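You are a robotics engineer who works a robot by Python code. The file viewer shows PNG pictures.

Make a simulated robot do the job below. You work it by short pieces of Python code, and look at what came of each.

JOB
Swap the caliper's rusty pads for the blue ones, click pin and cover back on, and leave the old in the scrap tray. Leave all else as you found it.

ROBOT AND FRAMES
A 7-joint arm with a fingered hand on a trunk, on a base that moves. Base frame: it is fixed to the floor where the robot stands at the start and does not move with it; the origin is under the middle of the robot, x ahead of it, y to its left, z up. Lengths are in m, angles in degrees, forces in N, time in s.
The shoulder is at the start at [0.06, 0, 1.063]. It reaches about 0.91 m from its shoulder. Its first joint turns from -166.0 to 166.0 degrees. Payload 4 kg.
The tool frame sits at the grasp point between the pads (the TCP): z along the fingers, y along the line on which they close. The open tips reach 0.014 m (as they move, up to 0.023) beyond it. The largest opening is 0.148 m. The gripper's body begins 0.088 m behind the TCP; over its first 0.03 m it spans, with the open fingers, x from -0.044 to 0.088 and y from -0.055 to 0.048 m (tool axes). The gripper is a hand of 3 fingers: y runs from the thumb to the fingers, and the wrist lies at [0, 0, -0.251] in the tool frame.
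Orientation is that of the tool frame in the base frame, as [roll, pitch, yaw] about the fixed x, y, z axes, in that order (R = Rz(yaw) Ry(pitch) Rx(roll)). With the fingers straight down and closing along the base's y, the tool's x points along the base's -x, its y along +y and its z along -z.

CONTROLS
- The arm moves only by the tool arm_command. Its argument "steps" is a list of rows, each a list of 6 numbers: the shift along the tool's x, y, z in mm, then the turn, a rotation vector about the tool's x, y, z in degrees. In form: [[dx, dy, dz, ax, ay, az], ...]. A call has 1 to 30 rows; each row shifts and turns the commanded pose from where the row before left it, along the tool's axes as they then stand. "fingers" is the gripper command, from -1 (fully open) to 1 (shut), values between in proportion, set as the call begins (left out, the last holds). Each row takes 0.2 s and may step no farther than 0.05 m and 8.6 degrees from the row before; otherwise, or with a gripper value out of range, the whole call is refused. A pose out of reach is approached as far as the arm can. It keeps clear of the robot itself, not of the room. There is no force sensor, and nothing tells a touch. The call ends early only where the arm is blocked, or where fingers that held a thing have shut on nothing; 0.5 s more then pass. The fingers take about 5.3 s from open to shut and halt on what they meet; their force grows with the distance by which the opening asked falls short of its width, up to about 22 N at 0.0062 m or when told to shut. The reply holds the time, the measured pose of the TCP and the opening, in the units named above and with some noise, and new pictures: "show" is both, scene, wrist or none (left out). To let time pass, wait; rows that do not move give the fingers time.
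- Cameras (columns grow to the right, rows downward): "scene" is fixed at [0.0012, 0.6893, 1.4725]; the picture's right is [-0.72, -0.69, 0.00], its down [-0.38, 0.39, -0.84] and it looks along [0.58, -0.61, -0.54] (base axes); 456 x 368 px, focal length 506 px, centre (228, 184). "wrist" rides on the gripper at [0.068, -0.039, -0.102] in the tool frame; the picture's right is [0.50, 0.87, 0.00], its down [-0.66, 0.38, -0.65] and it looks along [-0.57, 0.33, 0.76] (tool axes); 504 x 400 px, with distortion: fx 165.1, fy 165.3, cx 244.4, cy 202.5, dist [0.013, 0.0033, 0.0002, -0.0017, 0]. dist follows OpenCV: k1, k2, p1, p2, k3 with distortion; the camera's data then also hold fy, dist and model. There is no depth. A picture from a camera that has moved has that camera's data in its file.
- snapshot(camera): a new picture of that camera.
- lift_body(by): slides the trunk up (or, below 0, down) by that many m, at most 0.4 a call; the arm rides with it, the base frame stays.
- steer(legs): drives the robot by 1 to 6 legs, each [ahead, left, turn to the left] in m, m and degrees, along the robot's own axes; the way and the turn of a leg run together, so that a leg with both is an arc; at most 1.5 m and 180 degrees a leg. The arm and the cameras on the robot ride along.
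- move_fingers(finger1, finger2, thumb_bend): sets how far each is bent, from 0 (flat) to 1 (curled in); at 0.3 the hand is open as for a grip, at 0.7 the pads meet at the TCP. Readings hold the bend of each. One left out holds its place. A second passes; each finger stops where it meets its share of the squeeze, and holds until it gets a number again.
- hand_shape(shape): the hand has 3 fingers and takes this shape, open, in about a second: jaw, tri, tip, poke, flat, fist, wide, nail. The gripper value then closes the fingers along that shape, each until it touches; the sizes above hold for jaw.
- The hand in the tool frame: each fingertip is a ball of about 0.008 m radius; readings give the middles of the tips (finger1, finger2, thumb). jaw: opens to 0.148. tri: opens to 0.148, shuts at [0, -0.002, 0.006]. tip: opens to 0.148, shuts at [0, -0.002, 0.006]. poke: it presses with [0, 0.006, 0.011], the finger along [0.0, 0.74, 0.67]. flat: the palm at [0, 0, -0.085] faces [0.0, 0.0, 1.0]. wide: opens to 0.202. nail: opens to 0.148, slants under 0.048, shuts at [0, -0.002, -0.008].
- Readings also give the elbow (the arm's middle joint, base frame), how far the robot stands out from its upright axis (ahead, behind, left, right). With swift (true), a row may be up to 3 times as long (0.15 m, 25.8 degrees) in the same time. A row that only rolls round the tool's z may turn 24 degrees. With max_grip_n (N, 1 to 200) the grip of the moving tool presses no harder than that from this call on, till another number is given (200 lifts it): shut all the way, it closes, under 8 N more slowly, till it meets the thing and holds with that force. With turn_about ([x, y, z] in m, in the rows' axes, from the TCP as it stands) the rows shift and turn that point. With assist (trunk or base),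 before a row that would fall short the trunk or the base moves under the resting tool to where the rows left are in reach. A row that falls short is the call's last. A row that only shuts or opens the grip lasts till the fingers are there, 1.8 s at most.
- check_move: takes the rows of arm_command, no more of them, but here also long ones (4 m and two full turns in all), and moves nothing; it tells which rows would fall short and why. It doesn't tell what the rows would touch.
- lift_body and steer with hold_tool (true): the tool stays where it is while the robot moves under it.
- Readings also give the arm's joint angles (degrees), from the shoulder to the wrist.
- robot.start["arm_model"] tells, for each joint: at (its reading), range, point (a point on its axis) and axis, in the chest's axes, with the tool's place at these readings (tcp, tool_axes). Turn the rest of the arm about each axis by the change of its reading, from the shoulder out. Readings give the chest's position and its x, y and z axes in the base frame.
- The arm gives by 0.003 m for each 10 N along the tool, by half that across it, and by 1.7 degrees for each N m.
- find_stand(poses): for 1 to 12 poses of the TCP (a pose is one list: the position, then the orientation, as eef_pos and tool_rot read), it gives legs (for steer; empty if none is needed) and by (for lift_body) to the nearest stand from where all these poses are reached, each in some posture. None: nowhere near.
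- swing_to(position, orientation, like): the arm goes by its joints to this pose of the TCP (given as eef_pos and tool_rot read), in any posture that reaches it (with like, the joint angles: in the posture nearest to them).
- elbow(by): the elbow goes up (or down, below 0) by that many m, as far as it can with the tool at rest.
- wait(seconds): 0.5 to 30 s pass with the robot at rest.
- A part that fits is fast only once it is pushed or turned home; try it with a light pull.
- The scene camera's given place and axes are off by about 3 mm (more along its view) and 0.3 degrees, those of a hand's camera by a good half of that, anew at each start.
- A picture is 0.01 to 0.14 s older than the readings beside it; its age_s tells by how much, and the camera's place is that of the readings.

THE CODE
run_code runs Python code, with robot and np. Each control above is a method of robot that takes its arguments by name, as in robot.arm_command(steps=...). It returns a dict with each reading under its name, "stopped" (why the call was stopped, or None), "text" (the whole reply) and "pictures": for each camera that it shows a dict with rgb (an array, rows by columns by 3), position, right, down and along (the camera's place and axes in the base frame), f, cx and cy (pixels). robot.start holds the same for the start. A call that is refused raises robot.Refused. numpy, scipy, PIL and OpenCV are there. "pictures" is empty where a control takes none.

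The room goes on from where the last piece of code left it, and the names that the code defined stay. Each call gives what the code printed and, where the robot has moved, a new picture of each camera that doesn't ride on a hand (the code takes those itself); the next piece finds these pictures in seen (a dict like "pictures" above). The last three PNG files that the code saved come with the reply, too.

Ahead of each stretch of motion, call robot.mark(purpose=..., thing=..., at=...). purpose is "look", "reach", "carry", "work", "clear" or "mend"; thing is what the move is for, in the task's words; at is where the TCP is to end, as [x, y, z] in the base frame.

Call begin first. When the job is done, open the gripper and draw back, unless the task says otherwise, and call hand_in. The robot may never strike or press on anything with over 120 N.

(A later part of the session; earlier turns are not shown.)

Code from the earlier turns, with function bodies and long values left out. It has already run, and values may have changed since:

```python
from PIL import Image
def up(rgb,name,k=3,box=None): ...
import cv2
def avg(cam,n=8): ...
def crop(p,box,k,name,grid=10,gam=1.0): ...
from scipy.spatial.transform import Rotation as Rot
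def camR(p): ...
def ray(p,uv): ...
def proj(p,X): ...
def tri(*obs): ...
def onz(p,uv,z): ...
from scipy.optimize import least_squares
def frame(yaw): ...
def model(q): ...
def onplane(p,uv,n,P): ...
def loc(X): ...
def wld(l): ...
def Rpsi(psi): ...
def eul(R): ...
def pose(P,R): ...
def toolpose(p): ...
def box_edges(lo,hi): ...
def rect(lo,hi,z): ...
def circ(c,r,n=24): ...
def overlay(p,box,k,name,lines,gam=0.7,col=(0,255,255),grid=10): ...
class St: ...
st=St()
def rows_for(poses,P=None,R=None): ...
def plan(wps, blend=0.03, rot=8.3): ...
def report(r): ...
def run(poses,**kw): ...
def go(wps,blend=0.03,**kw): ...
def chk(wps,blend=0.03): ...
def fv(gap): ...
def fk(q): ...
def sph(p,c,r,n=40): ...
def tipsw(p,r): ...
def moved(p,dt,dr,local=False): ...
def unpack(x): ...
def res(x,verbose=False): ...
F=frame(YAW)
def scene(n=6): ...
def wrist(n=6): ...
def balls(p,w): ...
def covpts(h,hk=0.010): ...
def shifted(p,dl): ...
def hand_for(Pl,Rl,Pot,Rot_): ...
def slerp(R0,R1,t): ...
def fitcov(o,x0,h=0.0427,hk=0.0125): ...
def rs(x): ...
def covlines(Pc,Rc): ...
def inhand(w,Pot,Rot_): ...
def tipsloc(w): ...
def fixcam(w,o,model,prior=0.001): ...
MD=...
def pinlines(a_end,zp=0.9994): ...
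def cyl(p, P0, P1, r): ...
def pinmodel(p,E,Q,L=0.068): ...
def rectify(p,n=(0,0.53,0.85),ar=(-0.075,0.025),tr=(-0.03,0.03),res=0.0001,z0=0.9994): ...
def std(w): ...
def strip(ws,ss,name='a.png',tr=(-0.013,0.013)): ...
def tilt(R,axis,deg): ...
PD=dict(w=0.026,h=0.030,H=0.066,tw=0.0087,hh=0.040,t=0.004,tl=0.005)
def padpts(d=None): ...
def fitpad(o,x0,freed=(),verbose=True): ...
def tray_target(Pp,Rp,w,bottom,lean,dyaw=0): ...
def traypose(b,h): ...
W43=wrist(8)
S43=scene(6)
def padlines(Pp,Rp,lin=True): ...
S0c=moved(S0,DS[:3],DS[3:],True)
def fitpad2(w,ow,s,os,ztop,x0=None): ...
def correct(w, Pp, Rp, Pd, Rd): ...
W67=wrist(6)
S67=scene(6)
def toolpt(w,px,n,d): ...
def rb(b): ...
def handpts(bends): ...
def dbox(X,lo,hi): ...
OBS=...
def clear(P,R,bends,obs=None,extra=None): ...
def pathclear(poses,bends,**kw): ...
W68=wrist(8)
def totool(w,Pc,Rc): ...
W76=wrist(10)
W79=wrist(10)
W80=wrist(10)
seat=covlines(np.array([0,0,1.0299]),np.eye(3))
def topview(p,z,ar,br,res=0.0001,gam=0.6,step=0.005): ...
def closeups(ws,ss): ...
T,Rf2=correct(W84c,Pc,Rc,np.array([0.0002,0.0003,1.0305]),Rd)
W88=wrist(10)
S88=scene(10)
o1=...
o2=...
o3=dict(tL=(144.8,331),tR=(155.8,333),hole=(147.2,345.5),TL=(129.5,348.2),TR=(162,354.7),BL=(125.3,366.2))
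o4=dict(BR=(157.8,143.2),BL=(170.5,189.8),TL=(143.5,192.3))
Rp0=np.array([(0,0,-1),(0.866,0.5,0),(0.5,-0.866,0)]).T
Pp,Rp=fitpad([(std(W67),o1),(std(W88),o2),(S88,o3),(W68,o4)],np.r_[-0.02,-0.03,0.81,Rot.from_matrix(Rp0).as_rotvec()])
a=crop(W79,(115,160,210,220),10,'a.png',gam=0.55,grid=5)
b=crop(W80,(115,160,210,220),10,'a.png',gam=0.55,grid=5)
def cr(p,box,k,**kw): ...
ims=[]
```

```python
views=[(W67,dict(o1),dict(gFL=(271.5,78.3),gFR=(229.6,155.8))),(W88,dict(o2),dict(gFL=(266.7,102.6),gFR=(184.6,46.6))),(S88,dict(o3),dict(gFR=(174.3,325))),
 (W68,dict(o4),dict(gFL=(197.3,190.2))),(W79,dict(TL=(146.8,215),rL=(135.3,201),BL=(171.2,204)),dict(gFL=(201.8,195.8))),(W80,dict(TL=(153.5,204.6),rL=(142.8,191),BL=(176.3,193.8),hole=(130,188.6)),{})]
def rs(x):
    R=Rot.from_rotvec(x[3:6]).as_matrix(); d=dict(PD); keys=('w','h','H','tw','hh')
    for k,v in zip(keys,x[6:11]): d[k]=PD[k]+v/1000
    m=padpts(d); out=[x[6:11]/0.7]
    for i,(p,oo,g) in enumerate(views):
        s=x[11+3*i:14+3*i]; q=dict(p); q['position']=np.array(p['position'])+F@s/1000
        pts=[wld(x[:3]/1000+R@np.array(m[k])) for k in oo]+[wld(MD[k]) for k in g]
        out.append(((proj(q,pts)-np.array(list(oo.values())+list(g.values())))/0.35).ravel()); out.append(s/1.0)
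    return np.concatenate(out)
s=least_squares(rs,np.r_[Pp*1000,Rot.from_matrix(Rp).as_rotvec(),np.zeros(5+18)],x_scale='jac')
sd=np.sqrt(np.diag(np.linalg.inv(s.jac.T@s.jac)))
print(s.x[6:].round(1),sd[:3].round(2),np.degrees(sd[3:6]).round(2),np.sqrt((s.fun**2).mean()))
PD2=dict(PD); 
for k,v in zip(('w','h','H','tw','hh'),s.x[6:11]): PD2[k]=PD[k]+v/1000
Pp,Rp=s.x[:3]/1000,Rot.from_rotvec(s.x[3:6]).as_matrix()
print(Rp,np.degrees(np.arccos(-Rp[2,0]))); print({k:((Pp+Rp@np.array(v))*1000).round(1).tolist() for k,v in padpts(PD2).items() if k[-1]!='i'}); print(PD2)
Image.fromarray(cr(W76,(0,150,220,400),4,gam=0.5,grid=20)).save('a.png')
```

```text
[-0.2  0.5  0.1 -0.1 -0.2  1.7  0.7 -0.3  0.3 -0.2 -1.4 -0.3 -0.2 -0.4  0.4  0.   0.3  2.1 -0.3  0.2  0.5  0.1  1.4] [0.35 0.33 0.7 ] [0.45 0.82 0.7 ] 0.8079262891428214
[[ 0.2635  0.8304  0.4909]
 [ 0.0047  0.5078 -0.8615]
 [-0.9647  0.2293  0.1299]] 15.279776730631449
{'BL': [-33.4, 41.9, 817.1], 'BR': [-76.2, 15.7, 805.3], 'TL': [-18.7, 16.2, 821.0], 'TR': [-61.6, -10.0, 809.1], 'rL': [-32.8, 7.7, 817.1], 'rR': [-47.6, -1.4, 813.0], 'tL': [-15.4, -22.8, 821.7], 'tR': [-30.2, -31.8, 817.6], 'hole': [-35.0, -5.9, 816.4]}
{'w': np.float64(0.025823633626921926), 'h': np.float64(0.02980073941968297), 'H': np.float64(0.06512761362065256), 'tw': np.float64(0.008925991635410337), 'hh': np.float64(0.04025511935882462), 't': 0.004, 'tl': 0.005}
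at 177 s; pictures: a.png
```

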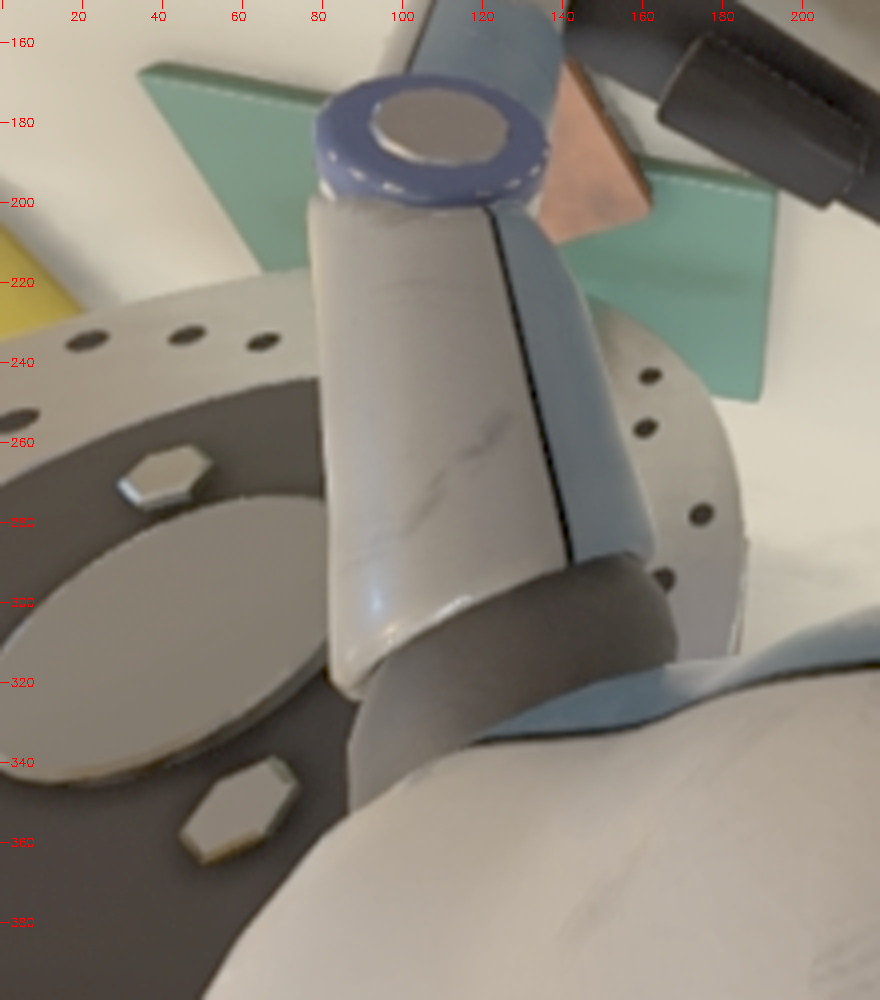

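```python
def handpts(bends,tips=None):
    out=[]
    for i,(b,u) in enumerate(zip(bends,((0.866,0.5),(-0.866,0.5),(0,-1)))):
        r=rb(b)*1000; rr=[8,16,27,55,76,88]
        if b<0.4: r+=6
        J=[(36,-95),(np.interp(r,rr,[42,47.5,55.3,68,73,66.2]),np.interp(r,rr,[-39,-39.5,-41.8,-47,-49,-46.9])),(np.interp(r,rr,[20,27.3,36.9,60,70,76.5]),np.interp(r,rr,[-13.7,-14.2,-15.1,-17,-18,-17])),(r,6 if b>0.4 else 4.5)]
        for (p,q,ra) in zip(J[:-1],J[1:],(11,9.5,8)):
            for t in np.linspace(0,1,9):
                x=np.array(p)*(1-t)+np.array(q)*t
                out.append((u[0]*x[0],u[1]*x[0],x[1],ra))
        al=np.array(J[3])-np.array(J[2]); al/=np.linalg.norm(al); do=np.array([al[1],-al[0]])
        x=np.array(J[3])+8*do+6.5*al
        for s in (-4.5,0,4.5): out.append((u[0]*x[0]-u[1]*s,u[1]*x[0]+u[0]*s,x[1],0.0))
    for ang in np.arange(0,360,20):
        for z in (-106,-120): out.append((30*np.cos(np.radians(ang)),30*np.sin(np.radians(ang)),z,20))
    for z,ra in ((-140,35),(-160,32),(-180,32),(-200,36),(-220,40),(-251,48)): out.append((0,0,z,ra))
    out.append((68,-39,-108,22)); out.append((55,-32,-125,15))
    return np.array(out)/1000
OBS['cover']=((-0.0126,-0.0352,0.99),(0.0126,0.0352,1.030)); OBS['knob']=((-0.006,-0.015,1.03),(0.006,0.015,1.042)); OBS['hub']=((-0.008,-0.035,0.865),(0.05,0.035,0.935))
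def grip_pose(Pp,Rp,yp=9.5,yt=3.5,hp=0.3,ht=3.5,gap=0.0):
    m=Pp+Rp@np.array([hp,yp,-65.1-8-gap])/1000; t=Pp+Rp@np.array([ht+1.5,yt,8])/1000
    y=m-t; y/=np.linalg.norm(y); x=-Rp[:,1]; x=x-y*(x@y); x/=np.linalg.norm(x); z=np.cross(x,y)
    R=np.stack([x,y,z],1); return wld(m-R@np.array([0,0.0045,0.006])),F@R
Pg,Rg=grip_pose(Pp,Rp)
print(loc(Pg)*1000,(F.T@Rg).round(3)); print({k:round(v*1000,1) for k,v in clear(Pg,Rg,(0.695,0.695,0.3)).items()}); print({k:round(v*1000,1) for k,v in clear(Pg,Rg,(0.695,0.695,0.365)).items()})
print([ (loc(Pg+Rg@np.array(v))*1000).round(1) for v in ((0.008,0.0045,0.006),(-0.008,0.0045,0.006),(0,-0.0766,0.0045))])
Pa=Pg-Rg[:,2]*0.025+Rg[:,1]*0.003
l1=loc(st.P)
wps=[(wld(l1+[0,0.0012,0.005]),Rf2,0.005,0.002),(wld(l1+[-0.003,0.001,0.035]),Rf2,0.015,0.02),(wld([-0.125,0.038,1.04]),slerp(Rf2,Rg,0.4),0.035,0.05),(wld([-0.115,0.036,0.90]),Rg,0.035,0.04),(Pa-Rg[:,2]*0.02,Rg,0.025,0.015),(Pa,Rg,0.012)]
ps=plan(wps); pathclear(ps,(0.695,0.695,0.3)); chk(wps)
```

```text
[-50.1631  36.1449 818.133 ] [[-0.865 -0.443  0.235]
 [-0.443  0.895  0.055]
 [-0.234 -0.057 -0.971]]
{'body': np.float64(-5.6), 'pin': np.float64(15.9), 'tabs': np.float64(43.3), 'nip': np.float64(77.9), 'green': np.float64(-0.2), 'table': np.float64(-0.3), 'ring': np.float64(73.3), 'spring': np.float64(164.9), 'rack': np.float64(86.1), 't1': np.float64(73.9), 't2': np.float64(138.5), 't3': np.float64(73.9), 't4': np.float64(225.1), 'board': np.float64(161.3), 'cover': np.float64(40.6), 'knob': np.float64(56.2), 'hub': np.float64(11.7), 'disc': np.float64(1.8)}
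{'body': np.float64(-5.6), 'pin': np.float64(15.9), 'tabs': np.float64(43.3), 'nip': np.float64(77.9), 'green': np.float64(-0.2), 'table': np.float64(-0.3), 'ring': np.float64(73.3), 'spring': np.float64(164.9), 'rack': np.float64(91.5), 't1': np.float64(86.2), 't2': np.float64(149.3), 't3': np.float64(86.2), 't4': np.float64(236.9), 'board': np.float64(166.4), 'cover': np.float64(40.6), 'knob': np.float64(56.2), 'hub': np.float64(10.3), 'disc': np.float64(5.6)}
[array([-57.7,  37. , 810.2]), array([-43.8,  44. , 813.9]), array([-15.2, -32.2, 818.1])]
[   1.   38. 1030.] [('cover', 0), ('knob', 14), ('nip', 21)]
[   0.   39. 1041.] [('cover', 1), ('knob', 17), ('nip', 28)]
[  -3.   39. 1056.] [('cover', 12), ('knob', 22), ('tabs', 34)]
[ -33.   39. 1057.] [('cover', 15), ('knob', 28), ('tabs', 37)]
[ -67.   38. 1051.] [('cover', 42), ('pin', 45), ('body', 47)]
[ -99.   38. 1041.] [('pin', 54), ('body', 58), ('cover', 66)]
[-119.   38. 1015.] [('pin', 57), ('body', 58), ('cover', 79)]
[-121.   37.  981.] [('body', 50), ('pin', 51), ('cover', 75)]
[-118.   37.  947.] [('body', 42), ('pin', 48), ('hub', 71)]
[-114.   36.  914.] [('body', 42), ('pin', 45), ('hub', 61)]
[-99.  36. 890.] [('pin', 31), ('body', 35), ('hub', 44)]
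[-80.  36. 875.] [('pin', 14), ('body', 20), ('hub', 25)]
[-63.  37. 860.] [('pin', 2), ('body', 3), ('hub', 9)]
[-59.  37. 848.] [('body', -1), ('pin', 6), ('disc', 8)]
[-57.  37. 842.] [('body', -3), ('disc', 6), ('hub', 10)]
every row is in reach
fingertips at the last pose, as now bent (base frame): [[0.427, 0.421, 0.834], [0.44, 0.43, 0.838], [0.484, 0.353, 0.842]]
at 177 s; pictures: scene
```

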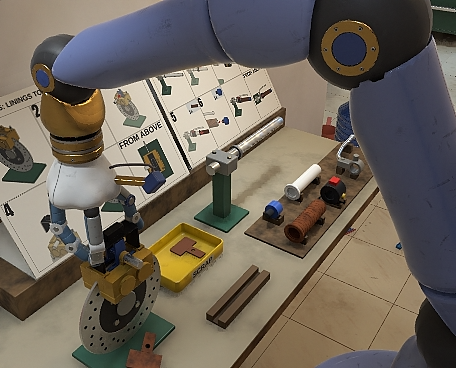

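```python
def sideview(s,w,res=0.00035):
    P,R=w['P'],w['R']; z=R[:,2]; v=np.array(s['position'])-P; e=np.cross(z,v); e/=np.linalg.norm(e)
    uu=np.arange(-0.08,0.08,res); zz=np.arange(-0.29,0.02,res)
    U,Z=np.meshgrid(uu,zz); X=P+U.reshape(-1,1)*e+Z.reshape(-1,1)*z
    q=proj(s,X).reshape(len(zz),len(uu),2).astype(np.float32)
    im=cv2.remap((255*(s['rgb']/255.)**0.8).astype(np.uint8),q[...,0],q[...,1],cv2.INTER_CUBIC)
    for u in np.arange(-0.07,0.075,0.01):
        X_=int((u+0.08)/res); im[::6,X_]=(0,255,255); cv2.putText(im,'%d'%round(u*100),(X_-4,12),0,0.4,(255,0,0),1)
    for zv in np.arange(-0.28,0.02,0.02):
        Y=int((zv+0.29)/res); im[Y,::6]=(0,255,255); cv2.putText(im,'%d'%round(zv*1000),(2,Y),0,0.4,(255,0,0),1)
    print('e in tool',R.T@e,'elev',np.degrees(np.arcsin(-z@(v+0.13*z)/np.linalg.norm(v+0.13*z)))); return im
Image.fromarray(np.hstack([sideview(S67,W67),sideview(S88,W88),sideview(S43,W43)])).save('a.png')
circ=lambda c,r,a:[wld([(a,c[0]+r*np.cos(t),c[1]+r*np.sin(t)) for t in np.linspace(0,2*np.pi,40)])]
overlay(S0c,(70,225,180,368),7,'b.png',circ((0.0175,0.968),0.016,-0.036)+circ((-0.0175,0.968),0.016,-0.036)+circ((0,0.9),0.085,-0.002)+circ((0,0.9),0.022,-0.006)+[wld([(-0.031,0.0405,0.9893),(-0.031,0.0405,0.947),(-0.031,-0.0405,0.947),(-0.031,-0.0405,0.9893)])],gam=0.6)
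print(robot.start['arm_model'])
```

```text
e in tool [0.738  0.6748 0.    ] elev 32.084043957980185
e in tool [-0.6027  0.798  -0.    ] elev 27.82535427955434
e in tool [-0.0277  0.9996 -0.    ] elev 47.81605083175594
{'at': [-30.18, -13.68, -34.7, 100.26, -7.73, 91.04, -93.9], 'range': [[-164.0, 164.0], [-84.0, 118.0], [-147.0, 147.0], [2.0, 147.0], [-164.0, 164.0], [-115.0, 115.0], [-172.0, 172.0]], 'point': [[0.06, 0.0, -0.1617], [0.06, 0.0, 0.0002], [0.0394, -0.0121, 0.0983], [0.0269, -0.0434, 0.3343], [0.1291, -0.0553, 0.3724], [0.3485, -0.0702, 0.3764], [0.3485, -0.0702, 0.3064]], 'axis': [[0.0, 0.0, -1.0], [-0.5027, 0.8645, 0.0], [-0.2044, -0.1189, 0.9716], [0.0649, 0.9888, 0.1347], [0.9975, -0.0679, 0.0182], [0.0679, 0.9977, 0.0001], [0.0, 0.0001, -1.0]], 'slides': [False, False, False, False, False, False, False], 'tcp': [0.3485, -0.0702, 0.1257], 'tool_axes': [[-1.0, -0.0001, 0.0], [-0.0001, 1.0, 0.0001], [0.0, 0.0001, -1.0]]}
at 177 s; pictures: a.png, b.png
```

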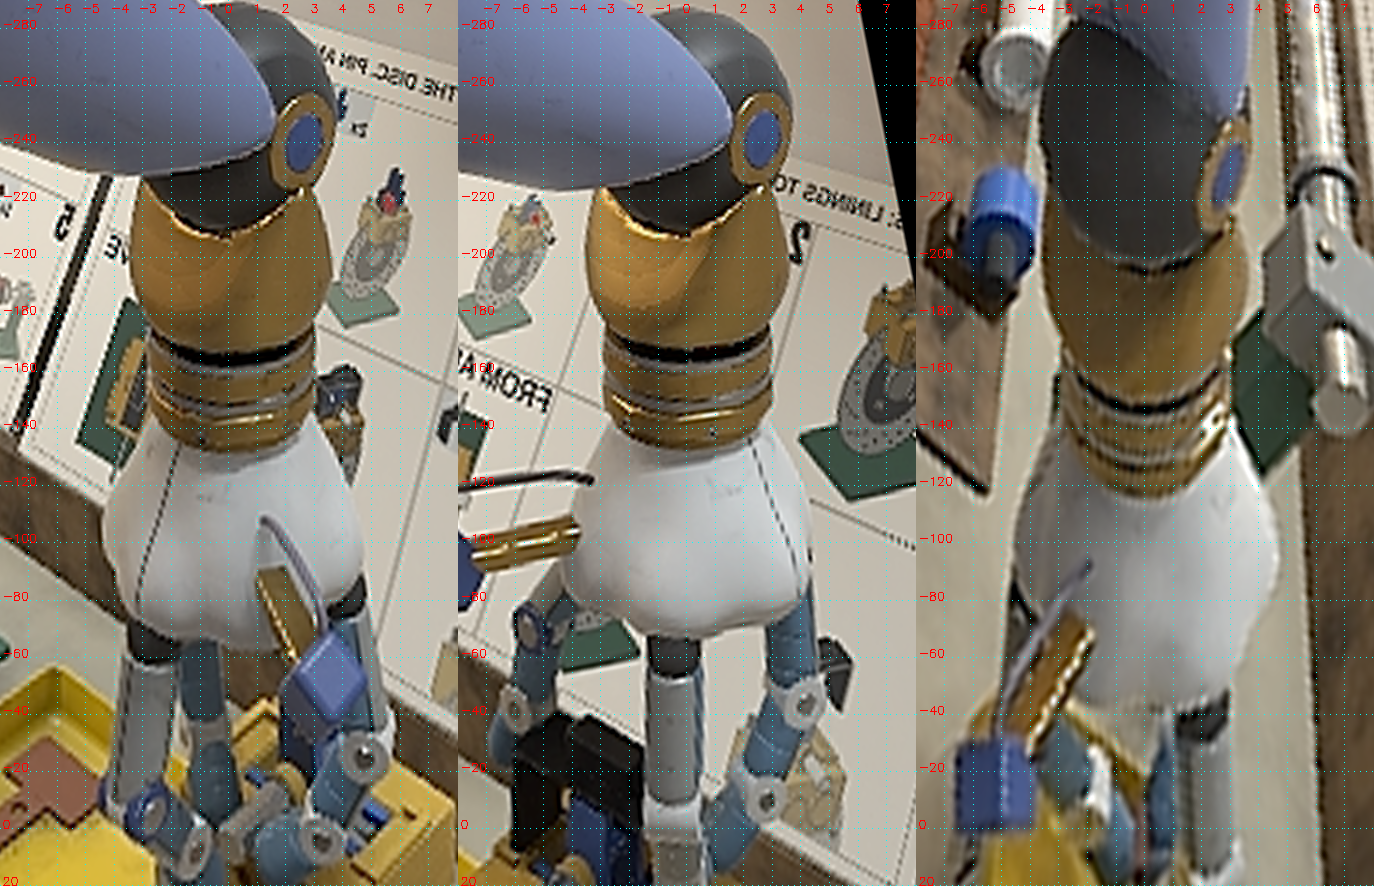

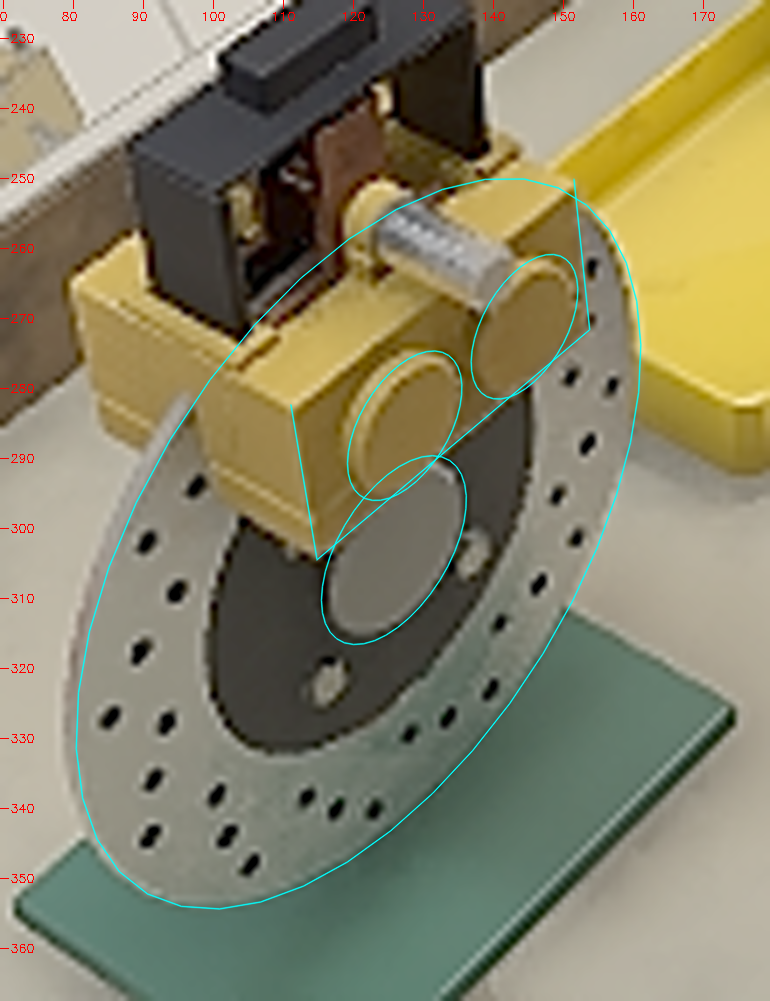

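```python
_hp=handpts
def handpts(bends,cyl=True):
    H=_hp(bends); keep=~((np.isclose(H[:,3],0.020))&(H[:,2]<-0.1)); H=H[keep]
    H=H[~(np.isclose(H[:,3],0.035))]
    ex=[]
    for ang in np.arange(0,360,15):
        for z,ra in ((-88,46),(-98,48),(-110,47),(-122,46),(-136,45),(-150,30)): ex.append((ra*np.cos(np.radians(ang)),ra*np.sin(np.radians(ang)),z,0))
    return np.vstack([H,np.array(ex)/1000])
def grip_pose(Pp,Rp,yp=8.5,yt=2.5,hp=0.0,ht=3.0,gap=0.0,roll=3.0):
    m=Pp+Rp@np.array([hp,yp,-65.1-8-gap])/1000; t=Pp+Rp@np.array([ht+1.5,yt,8])/1000
    y=m-t; y/=np.linalg.norm(y); x=-Rp[:,1]+np.tan(np.radians(roll))*Rp[:,0]; x=x-y*(x@y); x/=np.linalg.norm(x); z=np.cross(x,y)
    R=np.stack([x,y,z],1); return wld(m-R@np.array([0,0.0045,0.006])),F@R
Pg,Rg=grip_pose(Pp,Rp)
print(loc(Pg)*1000,(F.T@Rg).round(3)); print({k:float(round(v*1000,1)) for k,v in clear(Pg,Rg,(0.695,0.695,0.3)).items() if v<0.03})
print([ (loc(Pg+Rg@np.array(v))*1000).round(1) for v in ((0.008,0.0045,0.006),(-0.008,0.0045,0.006),(0,-0.0766,0.0045))])
Pa=Pg+F@np.array([-0.012,0.002,0.016])
wps=[(wld(l1+[0,0.0012,0.004]),Rf2,0.004,0.002),(wld(l1+[-0.002,0.001,0.034]),Rf2,0.015,0.02),(wld([-0.120,0.038,1.04]),slerp(Rf2,Rg,0.4),0.035,0.05),(wld([-0.112,0.036,0.90]),Rg,0.035,0.04),(Pa+F@np.array([-0.015,0,0.018]),Rg,0.025,0.015),(Pa,Rg,0.012)]
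ps=plan(wps); pathclear(ps,(0.695,0.695,0.3)); chk(wps)
```

```text
[-51.3528  35.5089 818.121 ] [[-0.852 -0.442  0.281]
 [-0.44   0.895  0.076]
 [-0.285 -0.059 -0.957]]
{'body': 5.5, 'pin': 22.8, 'green': 0.7, 'table': -0.7, 'hub': 14.5, 'disc': 2.8}
[array([-58.5,  36.5, 809.8]), array([-44.8,  43.5, 814.4]), array([-16.2, -32.7, 818.3])]
[   1.   38. 1029.] [('cover', 0), ('knob', 14), ('nip', 20)]
[   1.   39. 1040.] [('cover', 1), ('knob', 17), ('nip', 27)]
[  -3.   39. 1056.] [('cover', 12), ('knob', 22), ('tabs', 34)]
[ -34.   38. 1056.] [('cover', 15), ('knob', 28), ('tabs', 37)]
[ -67.   38. 1050.] [('cover', 41), ('pin', 44), ('body', 47)]
[ -99.   38. 1038.] [('pin', 52), ('body', 55), ('cover', 65)]
[-116.   38. 1010.] [('body', 52), ('pin', 53), ('cover', 75)]
[-116.   37.  976.] [('body', 45), ('pin', 47), ('cover', 71)]
[-114.   37.  942.] [('body', 38), ('pin', 46), ('hub', 66)]
[-111.   36.  910.] [('body', 41), ('pin', 45), ('hub', 57)]
[-100.   37.  884.] [('pin', 37), ('body', 39), ('hub', 45)]
[-86.  37. 864.] [('pin', 29), ('hub', 31), ('body', 31)]
[-75.  37. 848.] [('body', 20), ('hub', 24), ('disc', 24)]
[-67.  38. 839.] [('body', 13), ('disc', 16), ('table', 20)]
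[-63.  38. 834.] [('body', 11), ('disc', 12), ('table', 15)]
every row is in reach
fingertips at the last pose, as now bent (base frame): [[0.421, 0.42, 0.826], [0.434, 0.429, 0.83], [0.478, 0.352, 0.834]]
at 177 s; pictures: scene
```

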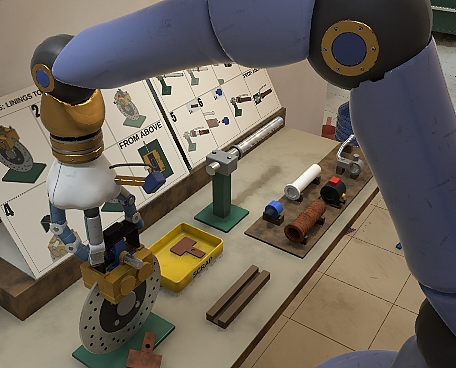

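```python
robot.mark(purpose='clear',thing='cover',at=list(wps[1][0]))
r=robot.move_fingers(thumb_bend=0.3); st.last=r; report(r)
if r['fingertips'][2][1]<-0.086:
    robot.mark(purpose='mend',thing='fallen rusty pad',at=list(Pg))
    r=run(ps,max_grip_n=8)
W89=wrist(10); S89=scene(10)
overlay(W89,(0,0,504,400),2,'a.png',padlines(Pp,Rp),grid=50)
overlay(W89,(110,100,280,225),6,'b.png',padlines(Pp,Rp)+balls(W89,W89),gam=0.6)
crop(S89,(60,200,220,368),6,'c.png',gam=0.7)
```

```text
t 177.8 stop None loc [  -2.1118   38.3251 1026.5   ] err mm [-3.2831  0.6486 -1.    ] rot err [-0.05 -0.23  0.02]
  gap 0.0763 bend [0.69, 0.69, 0.3] tips [[8.7, 5.9, 4.7], [-9.0, 5.9, 5.4], [-0.3, -85.4, 5.0]] q [-32.7, 21.0, -15.1, 91.5, 8.2, 68.4, -83.0] trunk [-0.498, 0.092]
cam-derived TCP loc [  -0.4788   37.7813 1027.7062] cmd [   1.1713   37.6765 1027.5   ] rot err [-0.16 -0.11  0.  ]
at 178 s; pictures: scene, a.png, b.png, c.png
```

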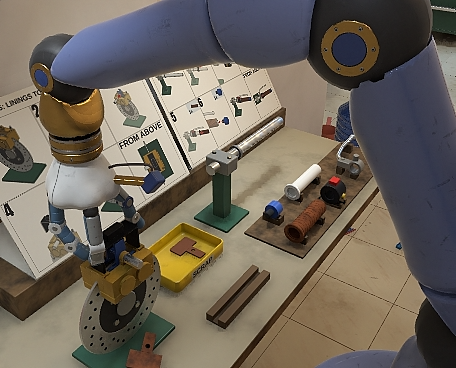

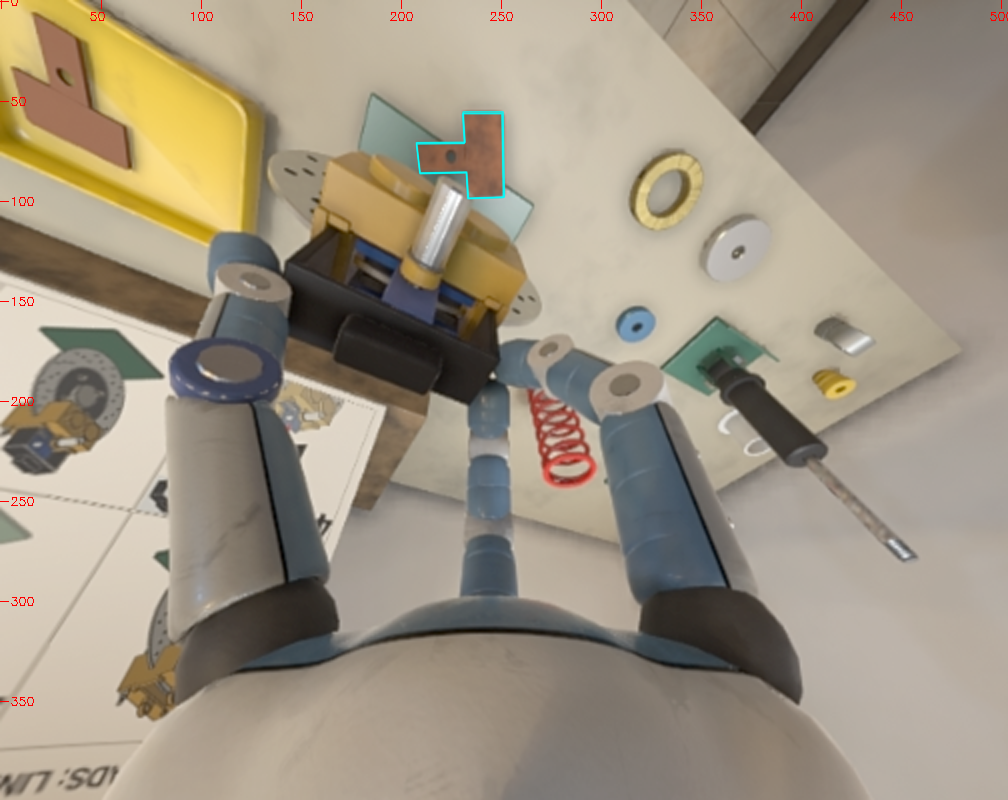

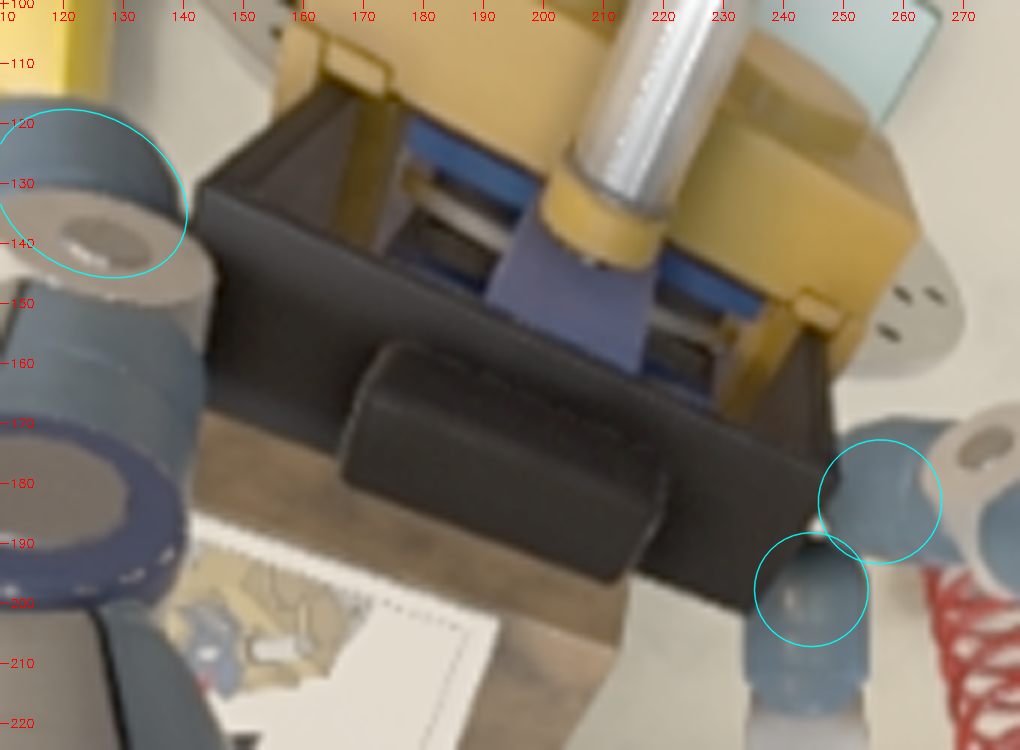

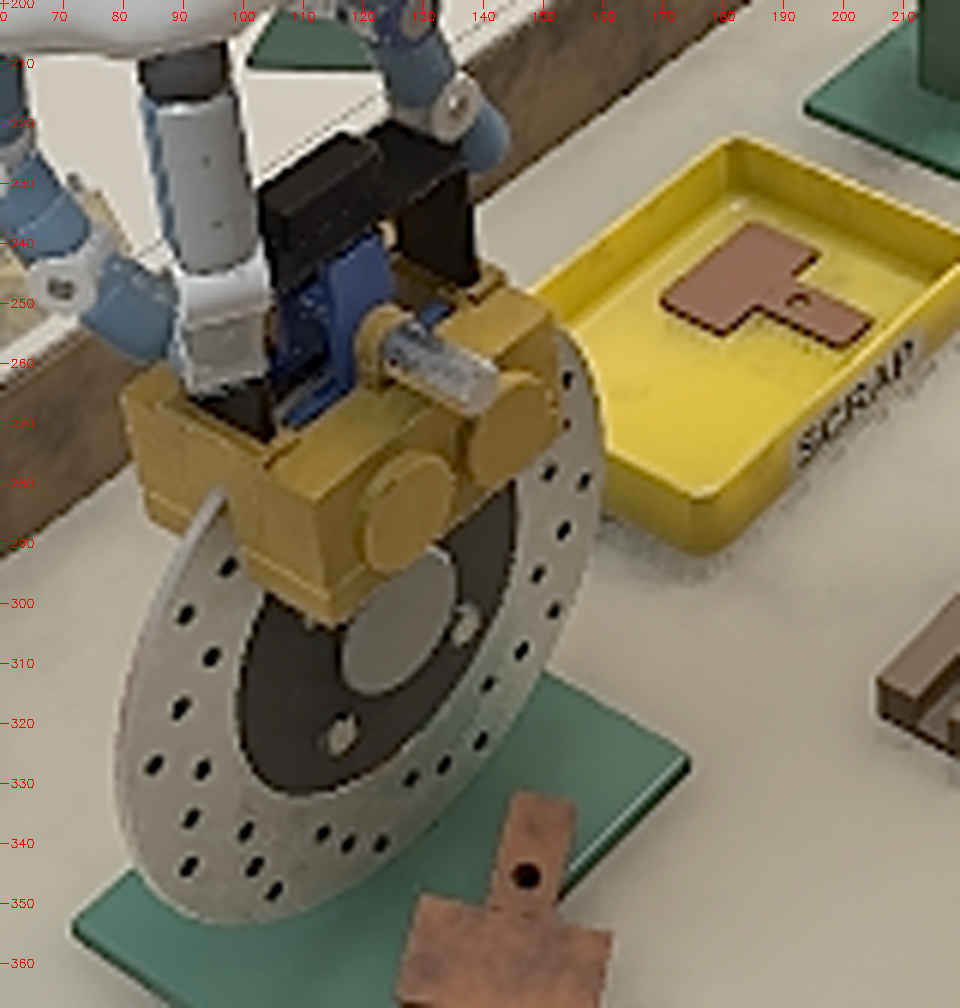

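```python
wps[0]=(wld(l1+[0,0.0010,0.008]),Rf2,0.004,0.002)
ps=plan(wps)
robot.mark(purpose='mend',thing='fallen rusty pad',at=list(Pg))
r=run(ps,max_grip_n=8)
W90=wrist(10); S90=scene(10)
overlay(W90,(0,0,504,400),2,'a.png',padlines(Pp,Rp),grid=50)
overlay(W90,(110,100,280,225),6,'b.png',padlines(Pp,Rp)+balls(W90,W90),gam=0.6)
overlay(S90,(60,200,220,368),6,'c.png',seat,gam=0.7)
```

```text
t 181.4 stop None loc [-64.326   38.2273 832.9   ] err mm [-0.9732  0.7184 -1.221 ] rot err [-0.08  0.02 -0.22]
  gap 0.0793 bend [0.69, 0.69, 0.3] tips [[7.5, 5.5, 6.0], [-8.8, 4.7, 6.5], [0.2, -89.0, 4.0]] q [-26.3, 23.9, -2.1, 132.9, 7.0, 6.4, -108.1] trunk [-0.498, 0.092]
cam-derived TCP loc [-64.4635  38.7617 833.0749] cmd [-63.3528  37.5089 834.121 ] rot err [-0.1   0.09 -0.06]
at 181 s; pictures: scene, a.png, b.png, c.png
```

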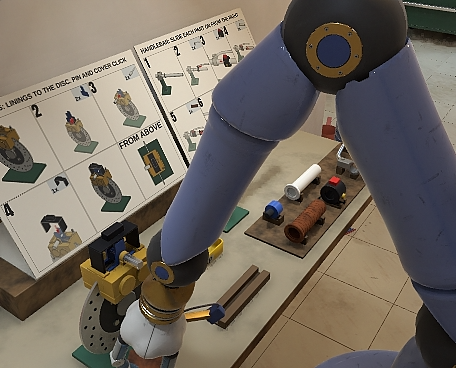

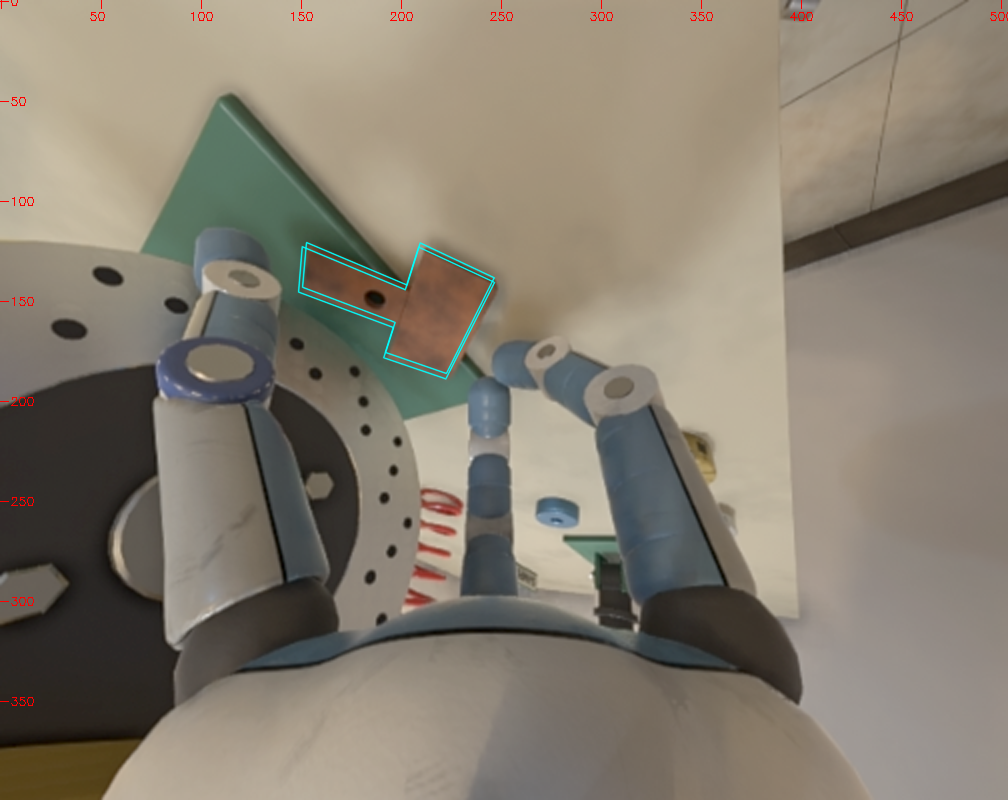

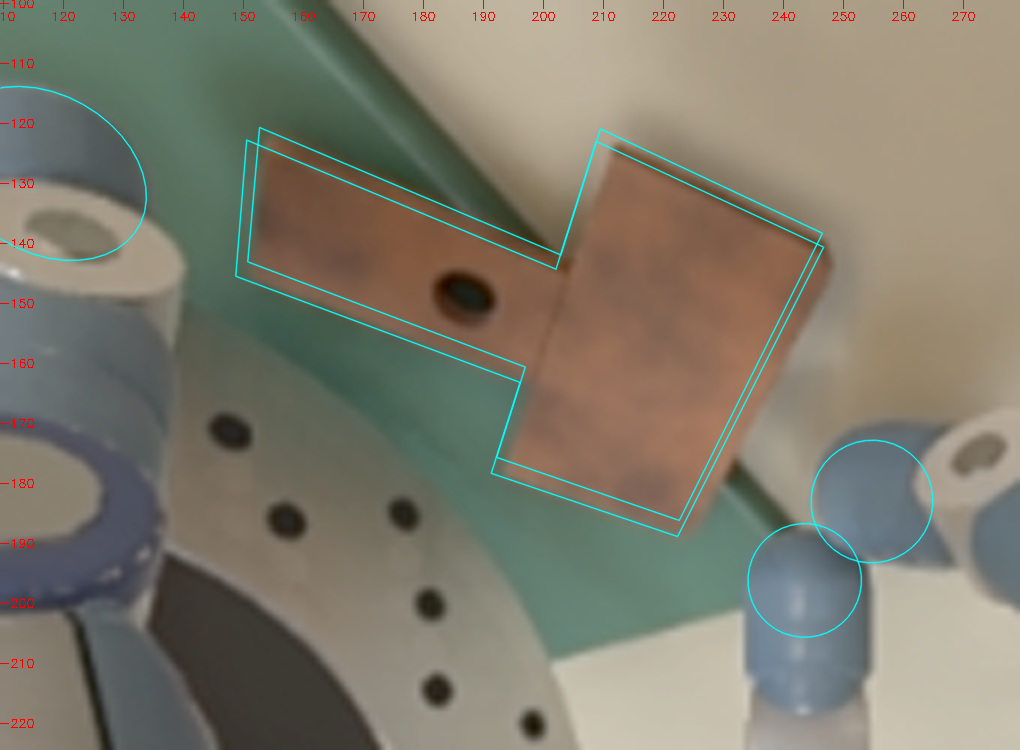

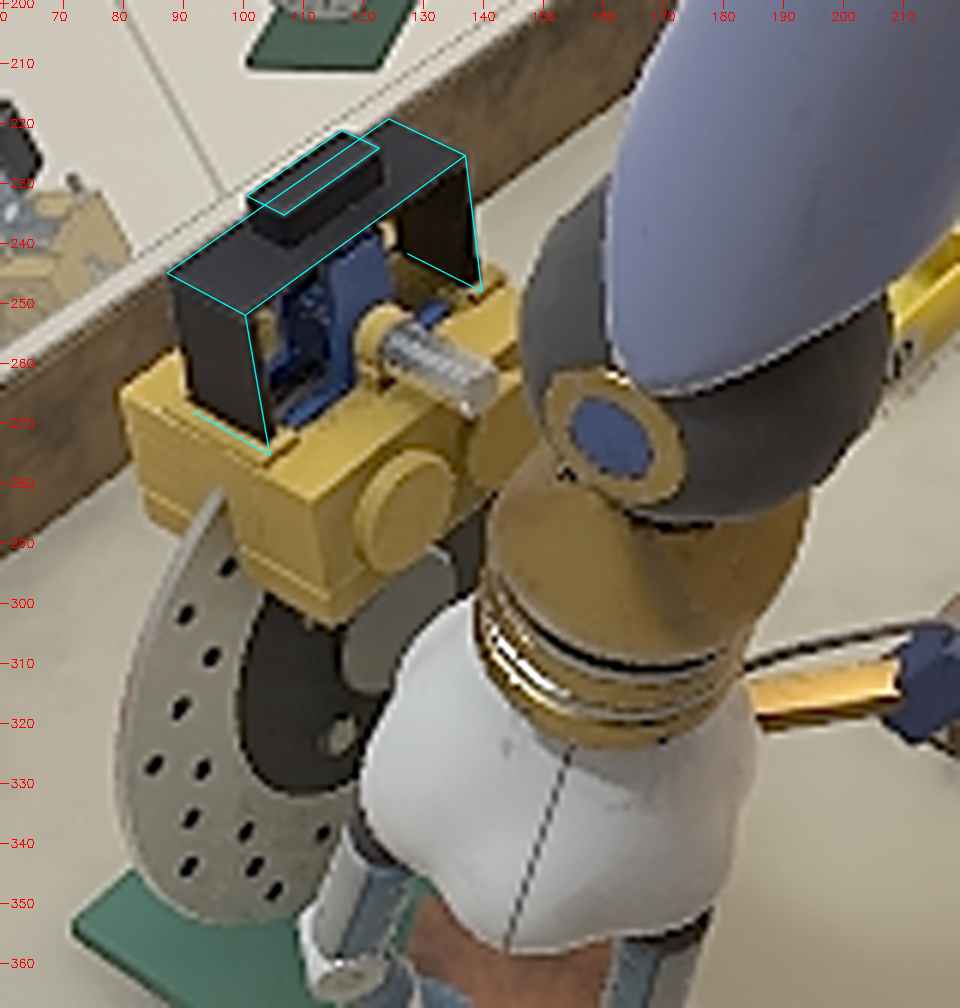

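```python
Image.fromarray(cr(W90,(143,112,257,197),11,gam=0.55,grid=5)).save('a.png')
Image.fromarray(cr(W90,(95,35,145,75),11,gam=0.55,grid=5)).save('b.png')
```

```text
at 181 s; pictures: a.png, b.png
```

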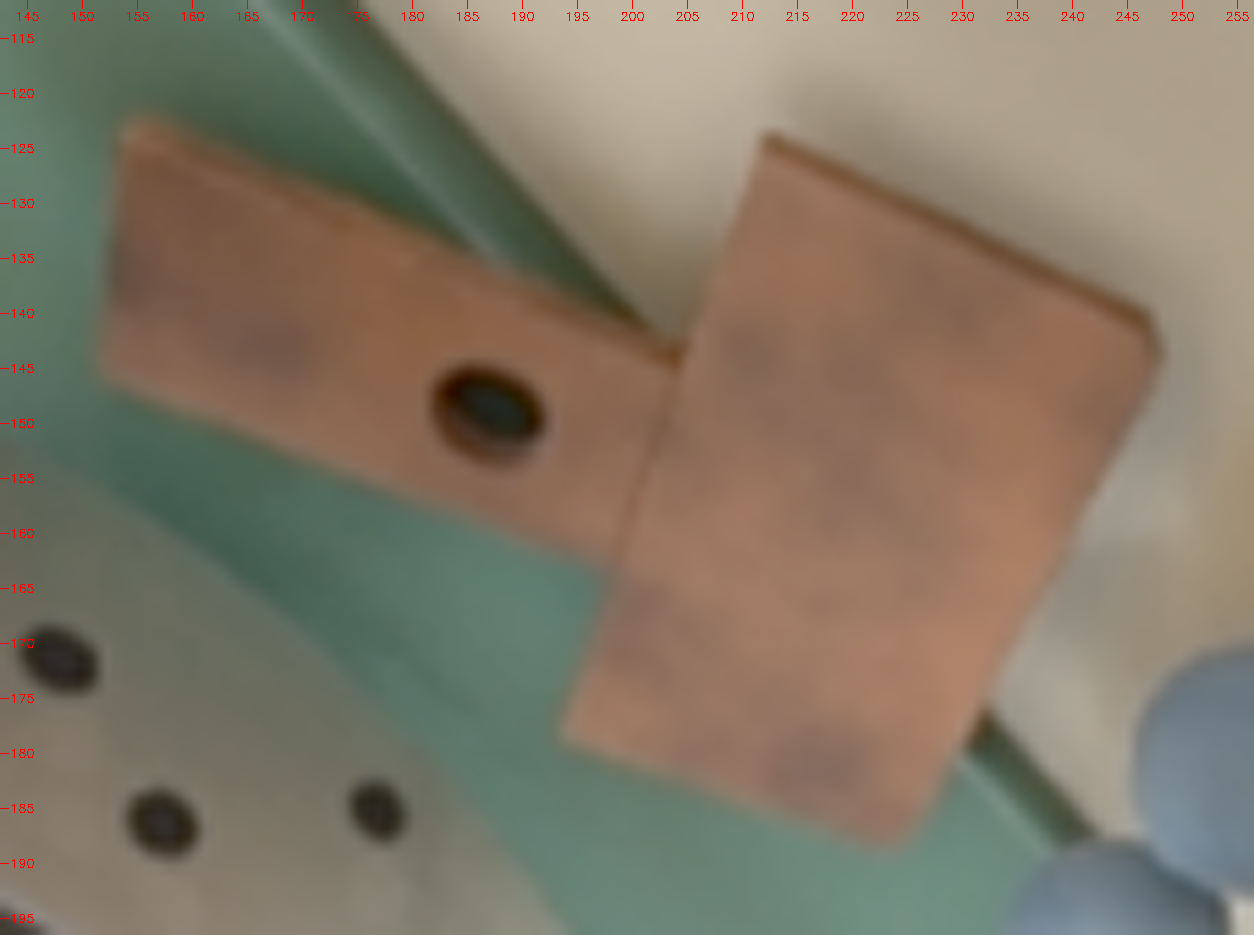

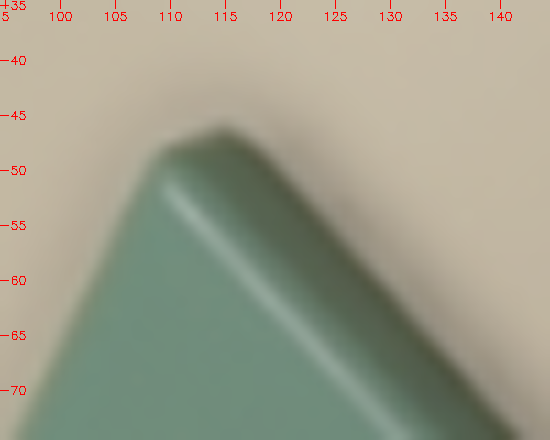

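```python
o5=dict(tR=(153,124.3),tRi=(155,121.7),tL=(150.8,146.2),rR=(204.6,145),rL=(198.3,164),TR=(211.4,125),TRi=(212.1,123),TL=(193.1,179),BR=(249.3,142.3),BL=(224.7,190),hole=(186.6,149.9))
views=views[:6]+[(W90,o5,dict(gFR=(109,47.3)))]
s=least_squares(rs,np.r_[Pp*1000,Rot.from_matrix(Rp).as_rotvec(),np.zeros(5+21)],x_scale='jac')
print(s.x[6:].round(1),np.sqrt((s.fun**2).mean()))
Pp,Rp=s.x[:3]/1000,Rot.from_rotvec(s.x[3:6]).as_matrix()
for k,v in zip(('w','h','H','tw','hh'),s.x[6:11]): PD2[k]=PD[k]+v/1000
print(Rp,np.degrees(np.arccos(-Rp[2,0]))); print({k:((Pp+Rp@np.array(v))*1000).round(1).tolist() for k,v in padpts(PD2).items() if k[-1]!='i'}); print(PD2)
W90c=shifted(W90,s.x[-3:]/1000); print(loc(W90c['P'])*1000)
P1,R1=fitpad([(W90c,o5)],np.r_[Pp,Rot.from_matrix(Rp).as_rotvec()]); print(np.degrees(np.arccos(-R1[2,0])))
Pg,Rg=grip_pose(Pp,Rp,gap=0.7)
print(loc(Pg)*1000,(F.T@Rg).round(3)); print({k:float(round(v*1000,1)) for k,v in clear(Pg,Rg,(0.695,0.695,0.3)).items() if v<0.03})
print([ (loc(Pg+Rg@np.array(v))*1000).round(1) for v in ((0.008,0.0045,0.006),(-0.008,0.0045,0.006),(0,-0.0766,0.0045))])
print(loc(onz(W90c,(115.3,45.3),0.8))*1000,loc(onz(W90c,(232.5,176),0.8))*1000)
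```

```text
[-0.3  0.3  0.2 -0.1 -0.   1.6  0.8 -0.5  0.1 -0.  -1.4 -0.3 -0.1 -0.5  0.6  0.1 -0.1  2.2 -0.3 -0.1  0.5  0.2  1.3  1.5 -1.1 -0.7] 0.8316059838028265
[[ 0.2587  0.8326  0.4898]
 [ 0.0052  0.5059 -0.8626]
 [-0.966   0.2257  0.1265]] 14.993577324769218
{'BL': [-33.6, 42.1, 817.3], 'BR': [-76.4, 16.1, 805.7], 'TL': [-19.1, 16.5, 821.1], 'TR': [-61.9, -9.4, 809.5], 'rL': [-33.1, 8.1, 817.3], 'rR': [-47.9, -1.0, 813.3], 'tL': [-15.7, -22.6, 821.8], 'tR': [-30.5, -31.6, 817.8], 'hole': [-35.2, -5.8, 816.7]}
{'w': np.float64(0.02568305945136612), 'h': np.float64(0.02959313131857504), 'H': np.float64(0.06516949340162391), 'tw': np.float64(0.008909114781078708), 'hh': np.float64(0.04047063381679893), 't': 0.004, 'tl': 0.005}
[-62.9838  37.6916 832.4129]
pos [-23.  -27.1 819.7] rot [ 50.1  68.4 -39.6] {} sd [0.3 0.1 0.4] [0.4 0.7 0.5]
  res [-0.1 -0.2  0.   0.1  0.2  0.2 -0.2  0.7 -0.   0.3  0.  -0.3  0.  -0.5  0.2  0.1  0.   0.2 -0.5 -0.3  0.2 -0.2]
14.00083130446309
[-51.8204  36.3347 818.3711] [[-0.854 -0.441  0.276]
 [-0.438  0.896  0.076]
 [-0.281 -0.057 -0.958]]
{'body': 5.4, 'pin': 22.7, 'green': 0.9, 'table': -0.5, 'hub': 14.8, 'disc': 3.1}
[array([-59. ,  37.3, 810.1]), array([-45.3,  44.3, 814.6]), array([-16.8, -31.9, 818.4])]
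[-37.1554 -69.1765 800.    ] [-37.8028  42.4199 800.    ]
at 181 s; pictures: none, as the robot has not moved
```

```python
T=st.P+(Pg-W90c['P'])+np.array([0,0,-0.0004])
print(loc(T)*1000)
robot.mark(purpose='mend',thing='fallen rusty pad',at=list(T))
r=go([(T+F@np.array([-0.003,0.001,0.004]),Rg,0.006,0.002),(T,Rg,0.003)])
W91=wrist(10); S91=scene(10)
overlay(W91,(110,100,280,225),7,'b.png',padlines(Pp,Rp)+balls(W91,W91),gam=0.6)
Image.fromarray(cr(W91,(138,122,268,215),10,gam=0.55,grid=5)).save('a.png')
overlay(S91,(60,230,200,368),7,'c.png',seat,gam=0.7)
```

```text
[-52.1894  36.152  819.6792]
t 182.8 stop None loc [-54.7766  35.1648 819.2   ] err mm [-2.5872 -0.9872 -0.4792] rot err [-0.11 -0.26 -0.13]
  gap 0.0793 bend [0.69, 0.69, 0.3] tips [[7.5, 5.5, 6.0], [-8.8, 4.7, 6.5], [0.2, -89.0, 4.0]] q [-24.2, 27.1, -0.9, 131.2, 6.6, 4.9, -108.7] trunk [-0.498, 0.092]
cam-derived TCP loc [-54.9563  34.4374 819.2263] cmd [-52.1894  36.152  819.6792] rot err [-0.07 -0.25 -0.03]
at 183 s; pictures: scene, b.png, a.png, c.png
```

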